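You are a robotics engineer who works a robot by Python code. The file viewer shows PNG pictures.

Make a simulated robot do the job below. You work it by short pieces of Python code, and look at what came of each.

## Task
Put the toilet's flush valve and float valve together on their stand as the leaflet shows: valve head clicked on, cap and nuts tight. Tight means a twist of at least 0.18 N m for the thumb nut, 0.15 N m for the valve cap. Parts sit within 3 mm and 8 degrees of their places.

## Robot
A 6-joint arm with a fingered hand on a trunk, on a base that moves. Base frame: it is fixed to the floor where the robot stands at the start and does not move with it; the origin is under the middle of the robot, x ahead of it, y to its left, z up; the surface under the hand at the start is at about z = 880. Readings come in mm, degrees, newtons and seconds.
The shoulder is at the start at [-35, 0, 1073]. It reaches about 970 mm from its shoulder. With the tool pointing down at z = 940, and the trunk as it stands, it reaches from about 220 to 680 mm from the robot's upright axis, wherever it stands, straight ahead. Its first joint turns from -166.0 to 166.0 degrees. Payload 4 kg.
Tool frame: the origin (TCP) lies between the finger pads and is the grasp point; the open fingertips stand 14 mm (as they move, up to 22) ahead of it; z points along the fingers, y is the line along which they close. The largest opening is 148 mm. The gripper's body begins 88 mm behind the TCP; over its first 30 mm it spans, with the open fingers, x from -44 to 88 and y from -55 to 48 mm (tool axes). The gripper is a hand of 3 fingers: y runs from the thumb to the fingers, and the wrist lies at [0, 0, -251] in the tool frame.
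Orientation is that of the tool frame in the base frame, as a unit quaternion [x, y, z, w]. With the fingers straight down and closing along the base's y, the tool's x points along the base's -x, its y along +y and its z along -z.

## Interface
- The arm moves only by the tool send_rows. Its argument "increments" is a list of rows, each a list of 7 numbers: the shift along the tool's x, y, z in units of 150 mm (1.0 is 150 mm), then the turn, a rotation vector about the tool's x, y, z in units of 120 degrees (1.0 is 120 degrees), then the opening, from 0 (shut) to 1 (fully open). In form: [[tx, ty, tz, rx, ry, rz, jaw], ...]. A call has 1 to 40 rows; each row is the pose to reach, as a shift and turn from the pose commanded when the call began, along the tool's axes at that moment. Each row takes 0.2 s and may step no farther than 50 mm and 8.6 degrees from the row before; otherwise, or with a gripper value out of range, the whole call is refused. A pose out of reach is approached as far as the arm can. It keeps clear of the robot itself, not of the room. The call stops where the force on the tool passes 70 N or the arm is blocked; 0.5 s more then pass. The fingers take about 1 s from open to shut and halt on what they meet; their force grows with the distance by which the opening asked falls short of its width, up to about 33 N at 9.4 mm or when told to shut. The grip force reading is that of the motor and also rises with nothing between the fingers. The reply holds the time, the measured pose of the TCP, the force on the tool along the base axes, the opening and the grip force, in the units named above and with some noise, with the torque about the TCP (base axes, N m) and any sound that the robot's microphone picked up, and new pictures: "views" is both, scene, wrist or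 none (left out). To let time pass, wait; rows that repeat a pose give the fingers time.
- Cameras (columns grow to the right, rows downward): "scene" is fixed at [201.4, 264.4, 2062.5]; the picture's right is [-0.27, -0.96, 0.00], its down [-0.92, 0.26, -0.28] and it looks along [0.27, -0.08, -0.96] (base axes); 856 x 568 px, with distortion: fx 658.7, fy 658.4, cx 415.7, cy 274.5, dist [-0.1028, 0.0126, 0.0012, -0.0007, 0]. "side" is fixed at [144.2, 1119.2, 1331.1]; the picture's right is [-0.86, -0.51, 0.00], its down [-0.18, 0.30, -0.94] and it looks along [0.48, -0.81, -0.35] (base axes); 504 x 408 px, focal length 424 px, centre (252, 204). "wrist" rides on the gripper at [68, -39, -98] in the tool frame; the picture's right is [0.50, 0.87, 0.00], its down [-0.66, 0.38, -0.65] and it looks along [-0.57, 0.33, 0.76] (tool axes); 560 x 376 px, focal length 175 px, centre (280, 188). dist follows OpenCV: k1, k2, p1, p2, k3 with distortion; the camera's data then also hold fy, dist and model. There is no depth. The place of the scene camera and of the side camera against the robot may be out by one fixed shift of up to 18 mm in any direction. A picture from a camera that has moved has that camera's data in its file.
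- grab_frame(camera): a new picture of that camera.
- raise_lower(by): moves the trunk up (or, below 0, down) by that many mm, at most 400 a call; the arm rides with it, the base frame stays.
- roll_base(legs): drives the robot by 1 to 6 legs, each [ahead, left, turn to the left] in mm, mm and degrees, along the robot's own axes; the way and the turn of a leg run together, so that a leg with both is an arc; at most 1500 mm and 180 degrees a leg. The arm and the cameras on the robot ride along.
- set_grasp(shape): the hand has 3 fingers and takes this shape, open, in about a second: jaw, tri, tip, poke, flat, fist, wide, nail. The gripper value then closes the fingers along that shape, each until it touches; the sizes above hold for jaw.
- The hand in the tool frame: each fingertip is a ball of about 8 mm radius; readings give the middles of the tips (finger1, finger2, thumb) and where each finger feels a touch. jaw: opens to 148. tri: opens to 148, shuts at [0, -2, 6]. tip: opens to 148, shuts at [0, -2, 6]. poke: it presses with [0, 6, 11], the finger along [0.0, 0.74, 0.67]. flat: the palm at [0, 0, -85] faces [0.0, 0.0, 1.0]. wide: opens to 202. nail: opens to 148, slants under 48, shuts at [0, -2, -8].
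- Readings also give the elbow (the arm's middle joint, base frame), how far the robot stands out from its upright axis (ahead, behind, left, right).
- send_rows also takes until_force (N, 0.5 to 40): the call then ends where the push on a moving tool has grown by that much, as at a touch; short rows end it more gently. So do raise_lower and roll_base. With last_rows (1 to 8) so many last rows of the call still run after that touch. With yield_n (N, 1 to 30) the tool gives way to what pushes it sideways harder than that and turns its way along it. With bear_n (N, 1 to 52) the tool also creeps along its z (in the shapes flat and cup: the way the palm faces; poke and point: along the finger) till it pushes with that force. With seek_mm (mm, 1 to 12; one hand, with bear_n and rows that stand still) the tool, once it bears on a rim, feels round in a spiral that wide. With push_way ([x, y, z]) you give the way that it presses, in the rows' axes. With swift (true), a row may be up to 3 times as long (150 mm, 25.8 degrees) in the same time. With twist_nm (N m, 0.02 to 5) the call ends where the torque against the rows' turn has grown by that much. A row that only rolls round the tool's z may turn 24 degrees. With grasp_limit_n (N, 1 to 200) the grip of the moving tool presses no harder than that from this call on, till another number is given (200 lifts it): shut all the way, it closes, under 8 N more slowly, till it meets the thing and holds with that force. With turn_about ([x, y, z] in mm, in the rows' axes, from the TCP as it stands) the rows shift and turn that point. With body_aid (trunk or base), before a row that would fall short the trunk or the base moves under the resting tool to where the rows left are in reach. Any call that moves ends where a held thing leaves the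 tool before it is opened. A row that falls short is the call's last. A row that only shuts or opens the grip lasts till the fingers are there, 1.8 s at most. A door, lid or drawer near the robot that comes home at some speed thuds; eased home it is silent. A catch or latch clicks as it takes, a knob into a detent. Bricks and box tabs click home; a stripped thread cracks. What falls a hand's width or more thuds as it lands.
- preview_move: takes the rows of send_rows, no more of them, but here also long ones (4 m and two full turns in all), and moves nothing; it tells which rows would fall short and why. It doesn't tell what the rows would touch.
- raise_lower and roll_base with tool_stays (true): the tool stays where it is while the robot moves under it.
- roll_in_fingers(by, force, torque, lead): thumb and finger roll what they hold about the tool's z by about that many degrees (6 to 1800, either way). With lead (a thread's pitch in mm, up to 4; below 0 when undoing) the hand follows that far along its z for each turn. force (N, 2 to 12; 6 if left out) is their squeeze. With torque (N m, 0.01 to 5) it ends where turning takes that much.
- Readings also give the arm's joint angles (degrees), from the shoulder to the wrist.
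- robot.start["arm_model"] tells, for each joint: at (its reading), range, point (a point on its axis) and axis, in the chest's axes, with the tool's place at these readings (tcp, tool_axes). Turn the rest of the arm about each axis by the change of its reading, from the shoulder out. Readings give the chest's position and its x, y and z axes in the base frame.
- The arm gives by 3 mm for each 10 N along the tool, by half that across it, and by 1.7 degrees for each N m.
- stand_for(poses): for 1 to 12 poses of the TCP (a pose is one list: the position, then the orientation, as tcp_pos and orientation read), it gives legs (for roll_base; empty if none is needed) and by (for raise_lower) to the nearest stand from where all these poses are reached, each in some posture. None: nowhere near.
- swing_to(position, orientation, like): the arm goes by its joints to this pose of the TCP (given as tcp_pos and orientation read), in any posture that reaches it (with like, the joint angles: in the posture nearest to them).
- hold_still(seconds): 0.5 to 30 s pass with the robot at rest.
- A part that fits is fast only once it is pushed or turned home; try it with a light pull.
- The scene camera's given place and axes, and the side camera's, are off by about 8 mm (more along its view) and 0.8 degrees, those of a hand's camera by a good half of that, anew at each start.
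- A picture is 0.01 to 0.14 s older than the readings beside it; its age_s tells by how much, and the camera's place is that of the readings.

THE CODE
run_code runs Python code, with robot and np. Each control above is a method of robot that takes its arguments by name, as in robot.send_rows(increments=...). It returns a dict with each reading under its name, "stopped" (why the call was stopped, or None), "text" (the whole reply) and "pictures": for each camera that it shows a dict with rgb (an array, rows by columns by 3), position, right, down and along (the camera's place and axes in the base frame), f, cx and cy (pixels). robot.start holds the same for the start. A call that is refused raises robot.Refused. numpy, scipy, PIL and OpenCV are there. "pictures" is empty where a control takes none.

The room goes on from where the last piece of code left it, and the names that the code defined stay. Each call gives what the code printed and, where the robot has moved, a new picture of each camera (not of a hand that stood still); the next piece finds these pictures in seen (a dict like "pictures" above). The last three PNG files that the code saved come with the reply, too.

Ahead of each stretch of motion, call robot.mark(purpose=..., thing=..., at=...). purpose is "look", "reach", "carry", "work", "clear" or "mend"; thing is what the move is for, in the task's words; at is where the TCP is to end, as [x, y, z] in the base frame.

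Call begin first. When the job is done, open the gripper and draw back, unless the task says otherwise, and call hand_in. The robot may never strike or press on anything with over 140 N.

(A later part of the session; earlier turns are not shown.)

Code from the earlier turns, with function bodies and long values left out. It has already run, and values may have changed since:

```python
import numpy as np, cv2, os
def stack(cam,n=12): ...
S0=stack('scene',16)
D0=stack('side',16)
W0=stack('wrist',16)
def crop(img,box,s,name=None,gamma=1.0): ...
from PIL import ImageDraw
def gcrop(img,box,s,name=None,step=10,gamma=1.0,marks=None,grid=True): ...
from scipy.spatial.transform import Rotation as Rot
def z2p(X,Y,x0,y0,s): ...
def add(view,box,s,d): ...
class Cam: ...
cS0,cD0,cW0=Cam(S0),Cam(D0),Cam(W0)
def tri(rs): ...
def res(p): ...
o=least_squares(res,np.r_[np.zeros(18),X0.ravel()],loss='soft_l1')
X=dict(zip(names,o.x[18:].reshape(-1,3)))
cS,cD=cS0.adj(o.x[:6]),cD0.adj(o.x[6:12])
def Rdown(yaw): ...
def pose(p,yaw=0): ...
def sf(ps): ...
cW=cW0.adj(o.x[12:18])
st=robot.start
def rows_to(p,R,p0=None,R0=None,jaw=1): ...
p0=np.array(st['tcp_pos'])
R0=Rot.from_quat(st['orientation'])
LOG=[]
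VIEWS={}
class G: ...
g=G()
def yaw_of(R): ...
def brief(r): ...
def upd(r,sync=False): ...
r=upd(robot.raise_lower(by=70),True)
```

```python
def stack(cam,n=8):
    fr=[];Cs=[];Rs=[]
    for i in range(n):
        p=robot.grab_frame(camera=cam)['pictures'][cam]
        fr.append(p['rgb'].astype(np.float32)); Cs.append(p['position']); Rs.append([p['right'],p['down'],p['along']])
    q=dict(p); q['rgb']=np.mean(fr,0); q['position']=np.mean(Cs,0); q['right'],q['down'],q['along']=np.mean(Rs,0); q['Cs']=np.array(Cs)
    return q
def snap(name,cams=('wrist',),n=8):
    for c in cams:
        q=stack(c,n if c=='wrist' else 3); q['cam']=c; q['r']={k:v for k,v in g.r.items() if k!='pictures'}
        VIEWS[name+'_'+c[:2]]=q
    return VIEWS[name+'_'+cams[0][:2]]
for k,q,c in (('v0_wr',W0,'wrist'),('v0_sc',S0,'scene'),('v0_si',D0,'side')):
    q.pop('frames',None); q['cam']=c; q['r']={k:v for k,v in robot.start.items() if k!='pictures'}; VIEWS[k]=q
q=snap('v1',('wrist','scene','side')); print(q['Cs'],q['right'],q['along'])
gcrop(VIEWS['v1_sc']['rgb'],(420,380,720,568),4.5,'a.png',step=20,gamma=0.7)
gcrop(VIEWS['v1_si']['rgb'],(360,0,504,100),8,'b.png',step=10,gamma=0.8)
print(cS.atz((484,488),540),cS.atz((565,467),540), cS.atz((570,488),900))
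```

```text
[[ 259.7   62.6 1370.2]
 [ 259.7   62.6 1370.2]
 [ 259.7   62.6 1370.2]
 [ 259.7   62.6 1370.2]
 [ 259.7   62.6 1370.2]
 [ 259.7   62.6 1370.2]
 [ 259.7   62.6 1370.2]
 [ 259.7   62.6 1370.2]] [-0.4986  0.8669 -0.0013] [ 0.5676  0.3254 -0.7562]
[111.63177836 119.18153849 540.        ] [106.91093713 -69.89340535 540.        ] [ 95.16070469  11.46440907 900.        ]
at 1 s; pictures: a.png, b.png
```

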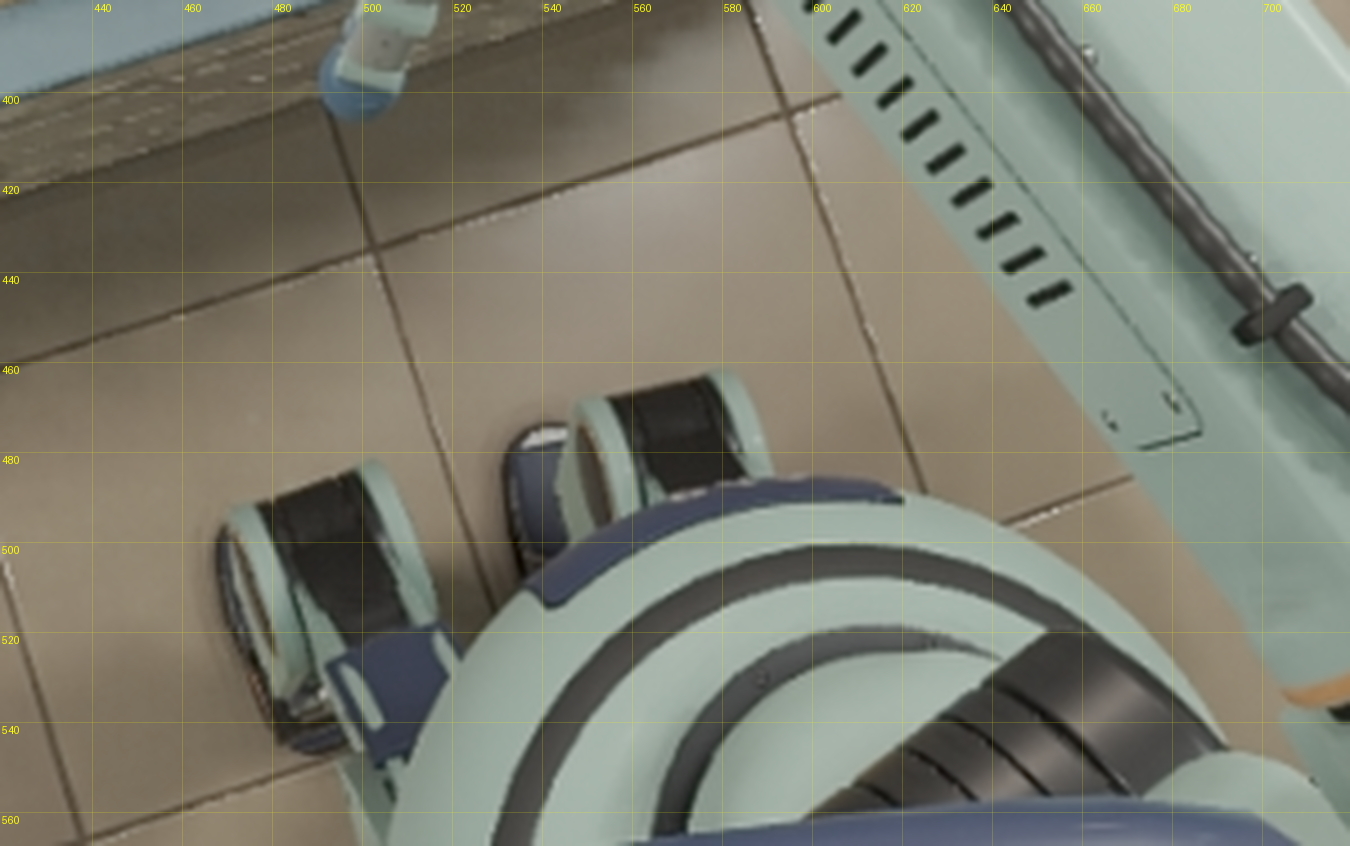

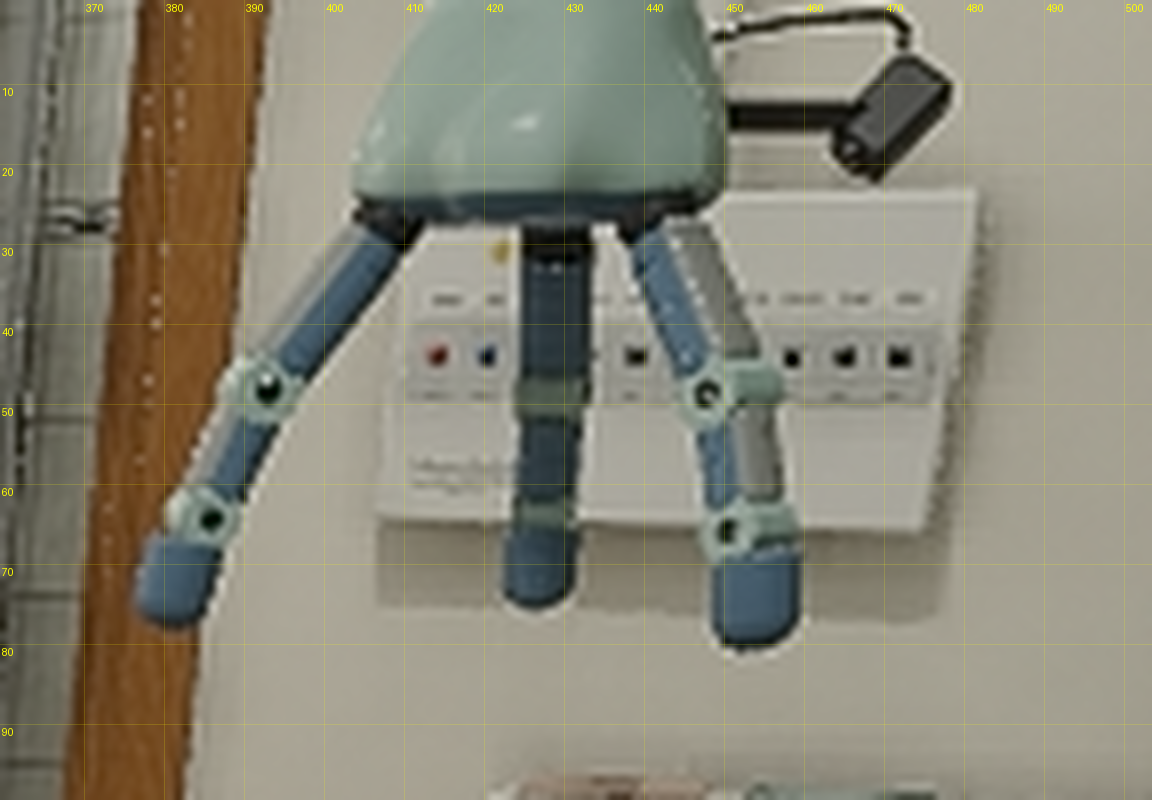

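```python
print(W0['position'],seen['wrist']['position'])
r=upd(robot.roll_base(legs=[[122,185,0]]),True); print(r['text'])
q=snap('v2',('wrist','scene','side')); print(q['Cs'][[0,-1]],q['right'],q['along'])
print(robot.preview_move(increments=[[0,0,0,0,0,0,1]])['text'])
```

```text
[ 260.1   63.9 1301.1] [ 259.7   62.6 1370.2]
time: 7.2
tcp_pos: [388.4, 192.4, 1274.4]
orientation: [0.0, 1.0, 0.0, 0.002]
ft_force: [-0.2, 0.3, 0.1]
wrist_torque: [0.0, 0.0, 0.01]
width: 148.0
gripper_force: 0.0
shape: jaw
fingertips: [[71.3, 41.4, 6.3], [-70.7, 40.9, 5.2], [-0.2, -82.0, 5.4]]
joint angles: [-18.5, -9.6, 0.0, 100.0, -2.0, 83.6, -71.4]
elbow: [58.5, 84.8, 1525.5]
trunk travel left (down, up): [-295.0, 21.0]
robot x, y, heading: [60.2, 88.9, 0.1]
stands out: [413.0, 260.0, 345.0, 260.0]
chest position: [12.0, 91.3, 1151.3]
chest axes: [[0.9944, 0.0, -0.106], [0.0, 1.0, 0.0], [0.106, 0.0, 0.9944]]
stops so far: 1
stopped in leg 1: the robot was blocked (the scanner: something stands in the base's way); the commanded pose is now the measured one
[[ 318.8  153.3 1371.7]
 [ 318.8  153.3 1371.7]] [-0.5005  0.8657 -0.0023] [ 0.5685  0.3267 -0.755 ]
every row is in reach
fingertips at the last pose, as now bent (base frame): [[318.0, 234.0, 1267.0], [460.0, 234.0, 1268.0], [389.0, 111.0, 1268.0]]
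at 7 s; pictures: scene, wrist, side
```

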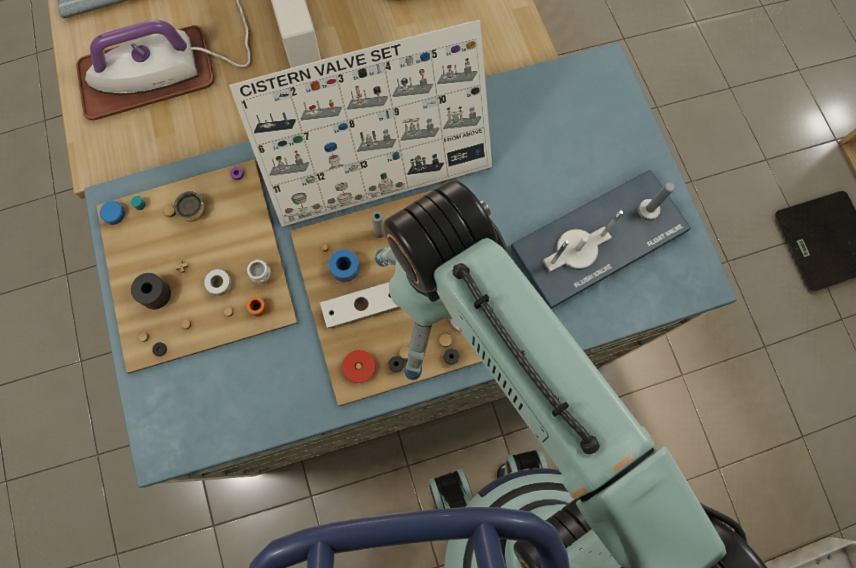

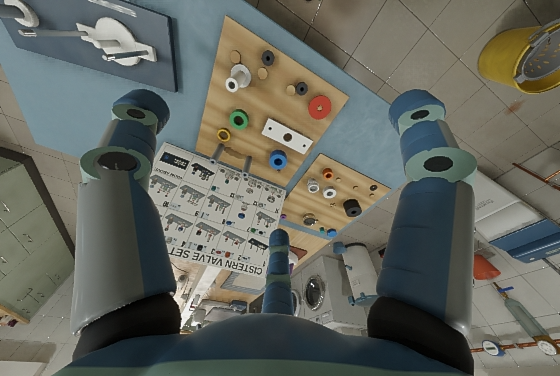

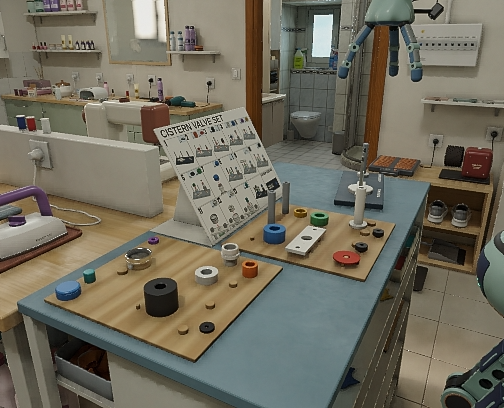

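```python
from scipy.ndimage import map_coordinates, gaussian_filter
import scipy.sparse as sp
PAR={}; PRI={}
def setp(k,v,s): PAR[k]=float(v); PRI[k]=(float(v),s)
setp('zb',882.5,20)
OBJ={}
def ring(n,xy,zt,r,rin=None,bottom='zb',side=True):
    setp(n+'.x',xy[0],30);setp(n+'.y',xy[1],30);setp(n+'.z',zt,15);setp(n+'.r',r,3)
    F=[('circ',n+'.z',n+'.r','all')]
    if rin: setp(n+'.ri',rin,3); F.append(('circ',n+'.z',n+'.ri','all'))
    if bottom:
        F.append(('circ',bottom,n+'.r','near'))
        if side: F.append(('sil',bottom,n+'.z',n+'.r'))
    OBJ[n]=dict(F=F,solid=[(bottom or n+'.z',n+'.z',n+'.r')])
for n,r_,ri in [('orange',16,9.5),('bfloat',29,10),('blue',26,13),('green',23,12.5),('yellow',17.5,12.5),('wring',22,11),('purple',12,4.5),('dia',12.5,3),('cap',21.5,None),('teal',10,None),('slA',9,4.5),('slB',9,4.5)]:
    ring(n,X[n],X[n][2],r_,ri)
for n,r_,ri in [('red',29,None),('head',16.5,13),('nutA',14,4),('nutB',14,4),('tube',11.5,6.5)]:
    ring(n,X[n],X[n][2],r_,ri,bottom=None)
setp('tube.zf',888,5);setp('tube.rf',22,3)
OBJ['tube']['F']+=[('sil','tube.zf','tube.z','tube.r'),('circ','tube.zf','tube.rf','far'),('circ','zb','tube.rf','near')]
OBJ['tube']['solid']=[('tube.zf','tube.z','tube.r'),('zb','tube.zf','tube.rf')]
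OBJ['head']['solid']=[('zb','head.z','head.r')]
V2=VIEWS['v2_sc']['rgb']
gcrop(V2,(500,160,700,320),7,'a.png')
gcrop(VIEWS['v2_wr']['rgb'],(0,0,200,110),7.5,'b.png',gamma=0.8)
gcrop(VIEWS['v1_wr']['rgb'],(20,15,220,140),7.5,'c.png',gamma=0.8)
```

```text
at 7 s; pictures: a.png, b.png, c.png
```

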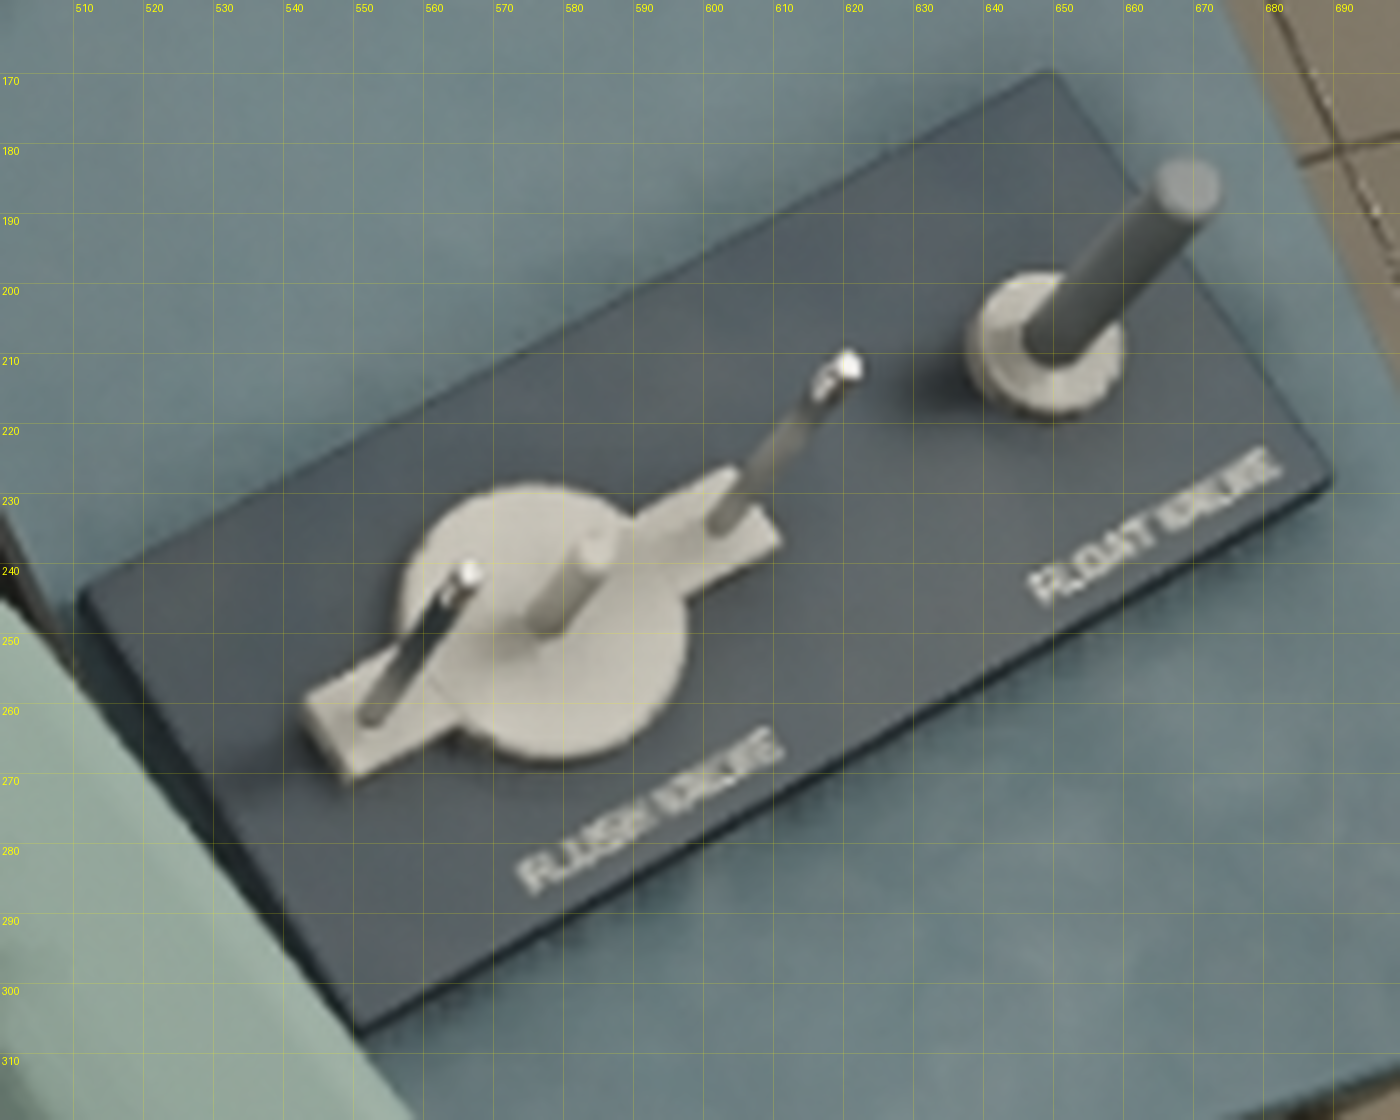

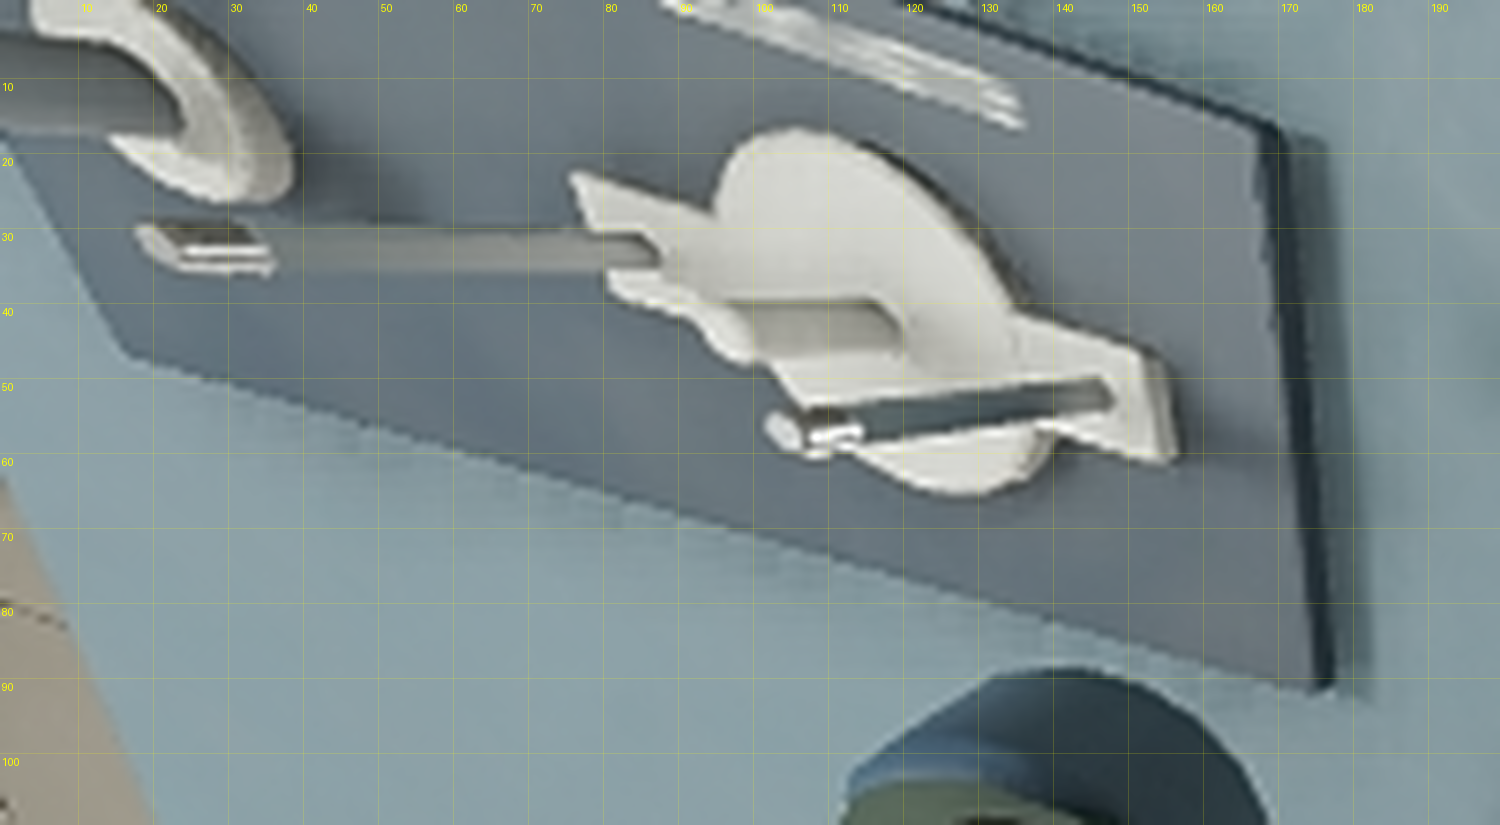

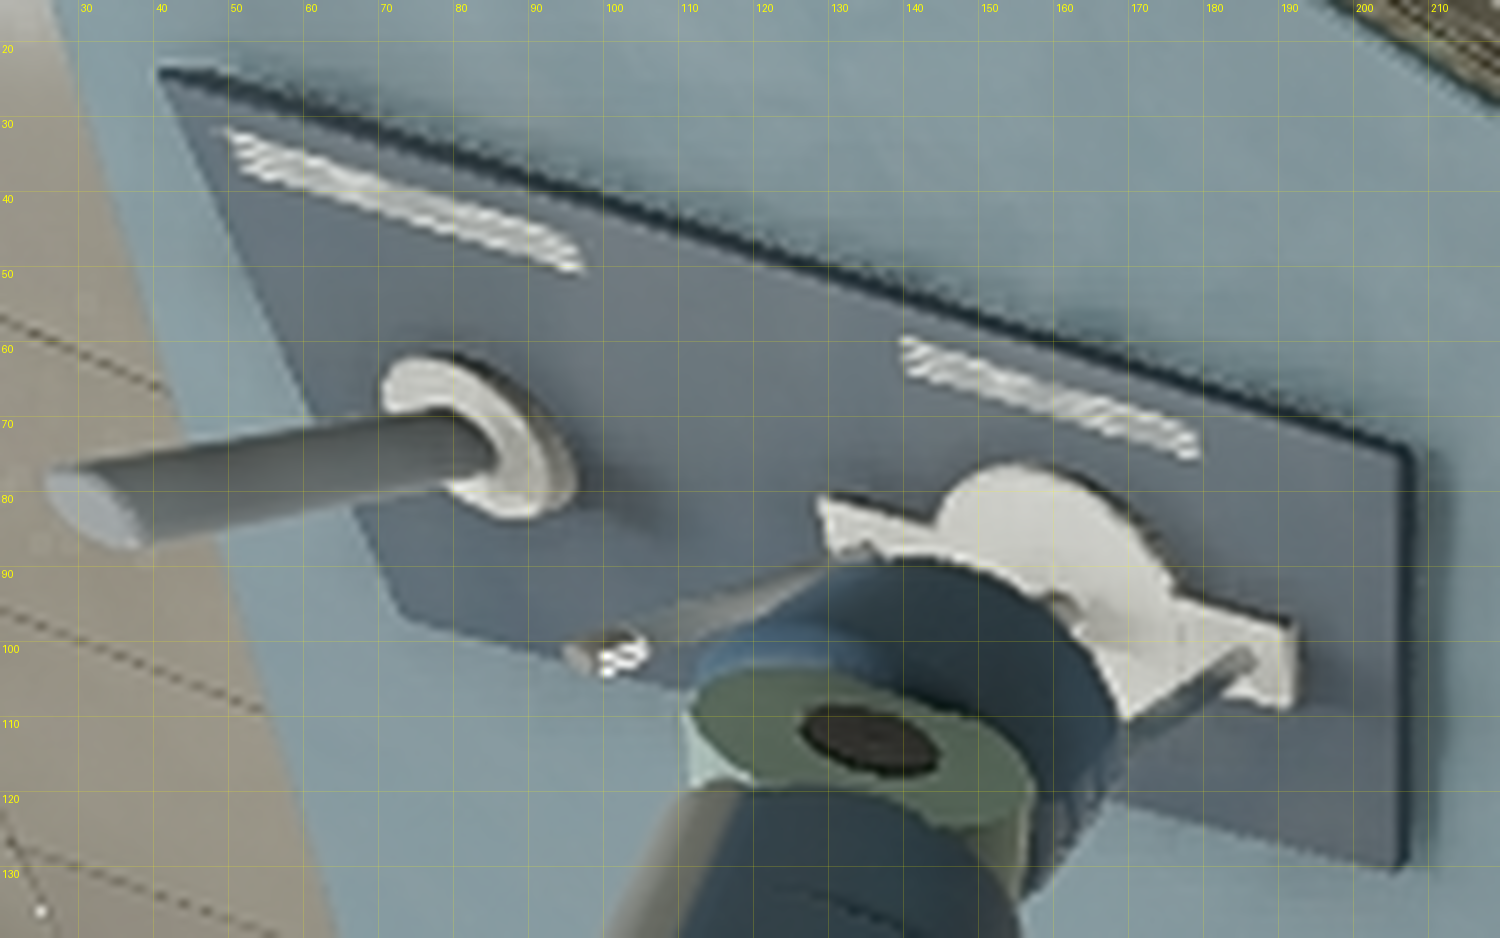

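```python
# initial stand guesses from the scene picture
def sp_(X_,Y_,z): return cS.atz(z2p(X_,Y_,500,160,7),z)
seat=sp_(543,620,905); rL=sp_(371,716,905); rR=sp_(720,524,905); ri=sp_(1050,342,903)
print(seat,rL,rR,ri)
def z_for(xy,uv):
    zs=np.arange(890,1050,0.2); e=np.linalg.norm(cS.proj(np.c_[np.full(len(zs),xy[0]),np.full(len(zs),xy[1]),zs])-uv,axis=1); return zs[e.argmin()],e.min()
print(z_for(seat,z2p(597,547,500,160,7)),z_for(rL,z2p(470,571,500,160,7)),z_for(rR,z2p(849,364,500,160,7)),z_for(ri,z2p(1188,187,500,160,7)))
setp('zs',893.5,10); setp('zseat',905,10); setp('zfl',903,10)
ring('riser',ri,1011,8.5,None,bottom='zfl'); setp('riser.rf',20,3); OBJ['riser']['F']+=[('circ','zfl','riser.rf','far'),('circ','zs','riser.rf','near')]
ring('rodR',rR,1020,4,None,bottom='zseat'); ring('rodL',rL,1020,4,None,bottom='zseat')
ring('pin',seat,955,5.5,None,bottom='zseat'); setp('pin.rf',37,3); OBJ['pin']['F']+=[('circ','zseat','pin.rf','all')]
# rectangles: centre, angle, half sizes, z
def rect(n,c,z):
    c=np.array(c)[:,:2]; m=c.mean(0); u=(c[1]-c[0]+c[2]-c[3])/2; v=(c[3]-c[0]+c[2]-c[1])/2
    setp(n+'.x',m[0],30);setp(n+'.y',m[1],30);setp(n+'.a',np.degrees(np.arctan2(u[1],u[0])),5);setp(n+'.u',np.linalg.norm(u)/2,5);setp(n+'.v',np.linalg.norm(v)/2,5)
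    OBJ[n]=dict(F=[('edge',z,i) for i in range(4)],solid=[])
rect('stand',[X['ST4'],X['ST1'],X['ST2'],X['ST2']+X['ST4']-X['ST1']],'zs')
setp('plate.z',902,10); rect('plate',[X['c4'],X['c1'],X['c2'],X['c3']],'plate.z')
for h,r_ in (('hL',4.5),('hC',12.5),('hR',4.5)):
    setp(h+'.x',X[h][0],10);setp(h+'.y',X[h][1],10);setp(h+'.r',r_,2);OBJ[h]=dict(F=[('circ','plate.z',h+'.r','all')],solid=[])
rect('LB',[X['LB2'],X['LB1'],X['LB1']+X['LB3']-X['LB2'],X['LB3']],'zb')
rect('RB',[X['RB4'],X['RB4']+X['RB2']-X['RB3'],X['RB2'],X['RB3']],'zb')
for c,d,s in (('scene',o.x[:6],(12,.6)),('side',o.x[6:12],(12,.6)),('wrist',o.x[12:18],(3,.35))):
    for i in range(6): PAR[f'{c}{i}']=d[i]; PRI[f'{c}{i}']=(0,s[i//3])
USE={}   # view -> set of object names
def vcam(v,P=None):
    P=P or PAR; q=VIEWS[v]; c=q['cam']
    if 'c0' not in q: q['c0']=Cam(q)
    d=np.array([P[f'{c}{i}'] for i in range(6)])
    if c=='wrist': d=d+np.array([P.get(f'{v}{i}',0) for i in range(6)])
    return q['c0'].adj(d)
def fpts(n,f,t,C,P,sgn=None):
    x,y=P[n+'.x'],P[n+'.y']
    if f[0]=='circ':
        r=P[f[2]]; return np.stack([x+r*np.cos(t),y+r*np.sin(t),np.full(len(t),P[f[1]])],1)
    if f[0]=='sil':
        r=P[f[3]]; d=np.array([C[0]-x,C[1]-y]); D=np.hypot(*d); a=np.arctan2(d[1],d[0])+np.sign(t)*np.arccos(min(1,r/D))
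        return np.stack([x+r*np.cos(a),y+r*np.sin(a),P[f[1]]+(P[f[2]]-P[f[1]])*np.abs(t)],1)
    if f[0]=='edge':
        a=np.radians(P[n+'.a']); u=np.array([np.cos(a),np.sin(a)])*P[n+'.u']; v=np.array([-np.sin(a),np.cos(a)])*P[n+'.v']
        cs=[-u-v,u-v,u+v,-u+v]; A,B=cs[f[2]],cs[(f[2]+1)%4]
        p=np.array([x,y])+A+np.outer(t,B-A); return np.c_[p,np.full(len(t),P[f[1]])]
def fdeps(n,f):
    d=[n+'.x',n+'.y']
    if f[0]=='circ': return d+[f[1],f[2]]
    if f[0]=='sil': return d+list(f[1:4])
    return d+[f[1],n+'.a',n+'.u',n+'.v']
def occluded(Xs,C,skip,objs):
    m=np.zeros(len(Xs),bool)
    for n in objs:
        for (z0,z1,r) in OBJ[n]['solid']:
            z0,z1,r=PAR[z0],PAR[z1],PAR[r]+(1.5 if n!=skip else -1.2)
            if n==skip: z0+=0.5;z1-=0.5
            else: z1+=1.5
            if z1<=z0: continue
            d=C-Xs; dz=np.where(np.abs(d[:,2])<1e-6,1e-6,d[:,2])
            ta=(z0-Xs[:,2])/dz; tb=(z1-Xs[:,2])/dz
            t0=np.clip(np.minimum(ta,tb),0,1); t1=np.clip(np.maximum(ta,tb),0,1)
            e=Xs[:,:2]-[PAR[n+'.x'],PAR[n+'.y']]
            ts=np.clip(-(e*d[:,:2]).sum(1)/(d[:,:2]**2).sum(1),t0,t1)
            m|=(np.linalg.norm(e+ts[:,None]*d[:,:2],axis=1)<r)&(t1>t0+1e-6)
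    return m
def finger_mask(q):
    # hand in the wrist picture: capsules from the finger bases to the tips
    if 'mask' in q: return q['mask']
    H,W=q['rgb'].shape[:2]; m=np.zeros((H,W),np.uint8)
    if q['cam']=='wrist':
        R=Rot.from_quat(q['r']['orientation']); p=np.array(q['r']['tcp_pos']); c=Cam(q)
        for tip in q['r']['fingertips']:
            tip=np.array(tip); u=tip[:2]/np.linalg.norm(tip[:2]); rho=np.linalg.norm(tip[:2])
            pts=[tip,np.r_[u*(rho+(82-rho)*0.13),tip[2]-17],np.r_[u*(36+(rho-8)*0.44),-48],np.r_[u*36,-92]]
            for a,b in zip(pts[:-1],pts[1:]):
                for s in np.linspace(0,1,12):
                    w=p+R.apply(a+(b-a)*s); dep=(w-c.C)@c.R[2]
                    if dep<15: continue
                    sph=w+14*np.random.RandomState(0).normal(size=(80,3))/np.linalg.norm(np.random.RandomState(0).normal(size=(80,3)),axis=1)[:,None]
                    cv2.fillConvexPoly(m,cv2.convexHull(np.clip(c.proj(sph),-2000,2000).astype(np.int32)),1)
        m[310:]=1
    for poly in q.get('polys',[]): cv2.fillPoly(m,[np.int32(poly)],1)
    q['mask']=m; return m
def measure(v,w=2.5,objs=None,thr=6):
    q=VIEWS[v]; c=vcam(v); img=q['rgb']; H,W=img.shape[:2]; m=finger_mask(q); out=[]
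    if 'sm' not in q: q['sm']=[gaussian_filter(img[...,k],0.5) for k in range(3)]
    for n in (objs or USE[v]):
        for f in OBJ[n]['F']:
            x,y=PAR[n+'.x'],PAR[n+'.y']; ctr=np.array([x,y,PAR[f[1]]]); dep=(ctr-c.C)@c.R[2]
            if dep<20 and f[0]!='edge': continue
            sc=c.f/max(dep,100)
            if f[0]=='circ':
                r=PAR[f[2]]; N=int(np.clip(2*np.pi*r*sc/1.5,8,60)); t=np.arange(N)*2*np.pi/N
                if r*sc<1.8: continue
                fac=np.cos(t)*(c.C[0]-x)+np.sin(t)*(c.C[1]-y)-r; D=np.hypot(c.C[0]-x,c.C[1]-y)
                if f[3]=='near': t=t[fac>0.2*D]
                if f[3]=='far': t=t[fac<0]
                dt=0.01
            elif f[0]=='sil':
                L=np.linalg.norm(np.diff(c.proj([[x,y,PAR[f[1]]],[x,y,PAR[f[2]]]]),axis=0))
                if L<5 or PAR[f[3]]*sc<1.5: continue
                N=int(np.clip(L/2.5,2,16)); t=np.linspace(0.15,0.85,N); t=np.r_[t,-t]; dt=0.001
            else: t=np.linspace(0.06,0.94,20); dt=0.001
            if len(t)==0: continue
            Xs=fpts(n,f,t,c.C,PAR); ok=((Xs-c.C)@c.R[2]>20)
            if f[0]=='edge':
                nr=Xs[:,:2].mean(0)-[x,y]
                if nr@(c.C[:2]-Xs[:,:2].mean(0))>0 and n!='plate': continue
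            uv=c.proj(Xs); tg=c.proj(fpts(n,f,t+dt,c.C,PAR))-uv; tg/=np.linalg.norm(tg,axis=1)[:,None]+1e-12; nn=np.c_[-tg[:,1],tg[:,0]]
            ok&=(uv[:,0]>4)&(uv[:,0]<W-5)&(uv[:,1]>4)&(uv[:,1]<H-5)
            if not ok.any(): continue
            ok&=~occluded(Xs,c.C,n,q.get('present',USE.get(v,[])))
            iu=np.clip(uv,0,[W-1,H-1]).astype(int); ok&=m[iu[:,1],iu[:,0]]==0
            if not ok.any(): continue
            t,uv,nn=t[ok],uv[ok],nn[ok]
            s=np.arange(-w-0.5,w+0.51,0.125); pts=uv[:,None,:]+s[None,:,None]*nn[:,None,:]
            prof=np.stack([map_coordinates(ch,[pts[...,1],pts[...,0]],order=1) for ch in q['sm']],-1)
            gr=np.linalg.norm(prof[:,8:]-prof[:,:-8],axis=-1); s2=s[4:-4]
            gr=gaussian_filter(gr,(0,2),mode='nearest')
            ism=np.zeros_like(gr,bool); ism[:,1:-1]=(gr[:,1:-1]>=gr[:,2:])&(gr[:,1:-1]>gr[:,:-2])
            score=np.where(ism,gr*np.exp(-0.5*(s2/(0.6*w))**2),0); k=score.argmax(1); i=np.arange(len(k))
            good=(score[i,k]>0)&(gr[i,k]>thr); k=np.clip(k,1,len(s2)-2)
            a,b,cc=gr[i,k-1],gr[i,k],gr[i,k+1]; off=s2[k]+0.125*np.clip(0.5*(a-cc)/(a-2*b+cc-1e-9),-1,1)
            if good.any(): out.append(dict(v=v,n=n,f=f,t=t[good],nn=nn[good],uv=(uv+off[:,None]*nn)[good],wt=np.clip(b/40,0.25,1)[good]))
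    return out
EXTRA=[]
def solve(M,free=None,iters=4,sig=0.35):
    keys=[k for k in PAR if free is None or free(k)]; idx={k:i for i,k in enumerate(keys)}
    byv={}
    for m in M: byv.setdefault(m['v'],[]).append(m)
    for it in range(iters):
        A=np.zeros((len(keys),)*2); b=np.zeros(len(keys)); tot=[]
        for v,ms in byv.items():
            c=vcam(v); cn=VIEWS[v]['cam']; cs=[]
            for i in range(6):
                P=dict(PAR); P[f'{cn}{i}']+=0.01; cs.append(vcam(v,P))
            for m in ms:
                Xs=fpts(m['n'],m['f'],m['t'],c.C,PAR)
                fn=lambda cam,X_:((cam.proj(X_)-m['uv'])*m['nn']).sum(1)
                r0=fn(c,Xs); m['res']=r0; tot.append(r0); cols=[];ii=[]
                for i in range(6):
                    ks=[k for k in (f'{cn}{i}',f'{v}{i}') if k in idx]
                    if ks:
                        J=(fn(cs[i],Xs)-r0)/0.01
                        for k in ks: cols.append(J);ii.append(idx[k])
                for k in set(fdeps(m['n'],m['f'])):
                    if k in idx:
                        PAR[k]+=0.01; cols.append((fn(c,fpts(m['n'],m['f'],m['t'],c.C,PAR))-r0)/0.01); PAR[k]-=0.01; ii.append(idx[k])
                if not ii: continue
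                J=np.array(cols).T; W=m['wt']/sig**2/(1+(r0/sig)**2)*min(1,(12/len(r0))**0.5)
                A[np.ix_(ii,ii)]+=J.T@(J*W[:,None]); b[ii]+=J.T@(W*r0)
        for k in keys:
            mu,s=PRI[k]; A[idx[k],idx[k]]+=1/s**2; b[idx[k]]+=(PAR[k]-mu)/s**2
        for fn,deps in EXTRA:
            deps=[k for k in deps if k in idx]
            if not deps: continue
            r0=np.atleast_1d(fn(PAR)); cols=[]
            for k in deps:
                PAR[k]+=0.01; cols.append((np.atleast_1d(fn(PAR))-r0)/0.01); PAR[k]-=0.01
            J=np.array(cols).T; ii=[idx[k] for k in deps]; A[np.ix_(ii,ii)]+=J.T@J; b[ii]+=J.T@r0
        d=np.linalg.solve(A,-b)
        for k in keys: PAR[k]+=d[idx[k]]
    SD.update(zip(keys,np.sqrt(np.diag(np.linalg.inv(A)))))
    tot=np.concatenate(tot); return len(tot),np.median(np.abs(tot))
SD={}
def useview(v,objs,sp=0.25,sr=0.04):
    USE[v]=list(objs)
    if VIEWS[v]['cam']=='wrist':
        for i in range(6):
            if f'{v}{i}' not in PAR: setp(f'{v}{i}',0,sp if i<3 else sr)
def fit(ws=(2.5,2,1.5),views=None,free=None):
    global MM
    for w in ws:
        MM=[m for v in (views or USE) for m in measure(v,w)]
        print('fit',w,solve(MM,free),end='; ')
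    print()
def show(v,box,s,name,objs=None,gamma=0.8,meas=True):
    c=vcam(v); mk=[]
    for n in (objs or USE[v]):
        for f in OBJ[n]['F']:
            t={'circ':np.linspace(0,6.283,50),'sil':np.r_[np.linspace(0.01,1,20),-np.linspace(0.01,1,20)],'edge':np.linspace(0,1,60)}[f[0]]
            Xs=fpts(n,f,t,c.C,PAR); Xs=Xs[(Xs-c.C)@c.R[2]>10]
            if len(Xs)>1: mk.append(c.proj(Xs))
    im=gcrop(VIEWS[v]['rgb'],box,s,None,gamma=gamma,marks=mk,grid=False); d=ImageDraw.Draw(im)
    if meas:
        for m in MM:
            if m['v']==v:
                for p in m['uv']:
                    X_=(p[0]-box[0]+.5)*s;Y_=(p[1]-box[1]+.5)*s; d.ellipse([X_-1,Y_-1,X_+1,Y_+1],fill=(0,255,0))
    im.save(name)
def rep(ns=None):
    for n in (ns or OBJ): print(n,' '.join(f"{k.split('.')[1]}={PAR[k]:.1f}({SD.get(k,0):.1f})" for k in PAR if k.startswith(n+'.')))
def repc():
    for c in ('scene','side','wrist'): print(c,[f"{PAR[c+str(i)]:.2f}({SD.get(c+str(i),0):.2f})" for i in range(6)])
    print({k:(round(PAR[k],1),round(SD.get(k,0),1)) for k in ('zb','zs','zseat','zfl')})
STAND=['riser','rodR','rodL','pin','stand']; ALL=list(OBJ); PARTS=[n for n in ALL if n not in STAND]
VIEWS['v1_sc']['polys']=[[(455,270),(500,270),(500,240),(560,205),(640,260),(856,568),(485,420),(480,300),(455,295)]]
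useview('v1_sc',PARTS); useview('v2_sc',STAND); useview('v0_si',[n for n in ALL if n not in('rodR','rodL','pin')])
for v in ('v0_wr','v1_wr','v2_wr'): useview(v,ALL)
fit((3,2.5,2,1.5)); repc(); rep()
show('v2_wr',(0,0,400,250),4,'a.png'); show('v2_sc',(500,160,700,320),7,'b.png'); show('v0_si',(30,130,420,370),4,'c.png')
```

```text
[ 500.22802451 -134.40744651  905.        ] [486.42151466 -81.14467902 905.        ] [ 513.93048589 -190.05919161  905.        ] [ 541.5911379  -298.39749714  903.        ]
(np.float64(963.2000000000166), np.float64(0.23563508164419403)) (np.float64(1022.00000000003), np.float64(0.3095427876720304)) (np.float64(1021.2000000000298), np.float64(0.3940747233784088)) (np.float64(1007.2000000000266), np.float64(0.516601313803726))
fit 3 (6096, np.float64(0.1840258256512169)); fit 2.5 (6081, np.float64(0.1730960444800812)); fit 2 (6103, np.float64(0.16875905339070646)); fit 1.5 (6020, np.float64(0.1609944038159372)); 
scene ['0.59(2.61)', '-4.65(2.67)', '9.64(3.13)', '0.16(0.07)', '-0.19(0.07)', '0.91(0.16)']
side ['-8.77(3.62)', '3.39(2.07)', '7.65(3.48)', '0.36(0.04)', '-0.39(0.15)', '-0.08(0.07)']
wrist ['1.36(2.37)', '-0.59(2.15)', '1.39(2.17)', '-0.02(0.04)', '0.59(0.11)', '0.21(0.13)']
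{'zb': (np.float64(884.5), np.float64(1.9)), 'zs': (np.float64(895.7), np.float64(2.0)), 'zseat': (np.float64(906.0), np.float64(2.0)), 'zfl': (np.float64(908.2), np.float64(2.0))}
orange x=543.9(2.5) y=462.0(2.5) z=907.5(1.9) r=16.0(0.1) ri=9.5(0.1)
bfloat x=619.0(2.8) y=643.3(2.7) z=928.3(1.9) r=28.8(0.1) ri=9.8(0.1)
blue x=577.4(2.5) y=290.2(2.4) z=913.7(1.9) r=26.6(0.1) ri=12.8(0.1)
green x=522.8(2.4) y=139.4(2.4) z=905.8(1.9) r=23.5(0.1) ri=12.9(0.1)
yellow x=587.1(2.5) y=116.9(2.5) z=898.0(1.9) r=18.2(0.1) ri=12.7(0.1)
wring x=607.9(2.6) y=523.3(2.6) z=901.4(1.9) r=23.1(0.1) ri=11.4(0.1)
purple x=817.4(2.8) y=450.1(2.8) z=892.4(1.9) r=12.4(0.2) ri=5.1(0.2)
dia x=514.3(2.7) y=651.5(2.7) z=886.5(2.0) r=13.1(0.1) ri=3.0(3.0)
cap x=799.1(3.1) y=699.7(3.0) z=900.5(1.9) r=21.7(0.1)
teal x=804.1(3.0) y=646.1(2.9) z=905.4(1.9) r=10.4(0.1)
slA x=627.3(2.5) y=211.7(2.5) z=973.4(1.9) r=9.2(0.1) ri=4.3(0.2)
slB x=630.7(2.5) y=121.5(2.5) z=972.9(1.9) r=8.9(0.1) ri=4.4(0.3)
red x=392.0(2.4) y=308.8(2.4) z=895.4(1.9) r=28.9(0.1)
head x=604.0(2.6) y=443.5(2.5) z=923.1(1.9) r=18.2(0.1) ri=12.9(0.1)
nutA x=378.0(2.4) y=243.1(2.4) z=899.5(1.9) r=14.3(0.1) ri=4.1(0.3)
nutB x=365.9(2.4) y=145.9(2.4) z=899.3(1.9) r=14.0(0.1) ri=4.1(0.2)
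tube x=428.9(2.4) y=106.3(2.4) z=988.8(1.9) r=11.9(0.1) ri=6.1(0.1) zf=892.8(1.9) rf=22.6(0.1)
riser x=537.3(2.8) y=-295.9(2.8) z=1011.4(1.9) r=8.5(0.1) rf=19.5(0.1)
rodR x=511.6(2.6) y=-189.5(2.6) z=1019.0(1.9) r=3.7(0.1)
rodL x=484.0(2.5) y=-81.0(2.5) z=1022.7(2.0) r=3.6(0.1)
pin x=497.4(2.6) y=-134.8(2.6) z=960.1(2.0) r=5.5(0.1) rf=38.1(0.1)
stand x=511.0(2.9) y=-192.8(5.5) a=14.0(0.2) u=70.7(0.3) v=160.9(4.9)
plate z=901.9(1.9) x=499.0(2.4) y=277.2(2.4) a=2.2(0.2) u=24.4(0.1) v=70.9(0.2)
hL x=496.8(2.4) y=332.5(2.4) r=4.3(0.2)
hC x=499.0(2.4) y=277.4(2.4) r=12.5(0.1)
hR x=501.0(2.4) y=222.1(2.4) r=4.3(0.2)
LB x=663.0(5.7) y=565.5(2.7) a=2.3(0.2) u=171.0(4.9) v=159.7(0.5)
RB x=511.0(5.5) y=207.2(2.4) a=2.3(0.2) u=171.3(4.9) v=160.2(0.4)
at 7 s; pictures: a.png, b.png, c.png
```

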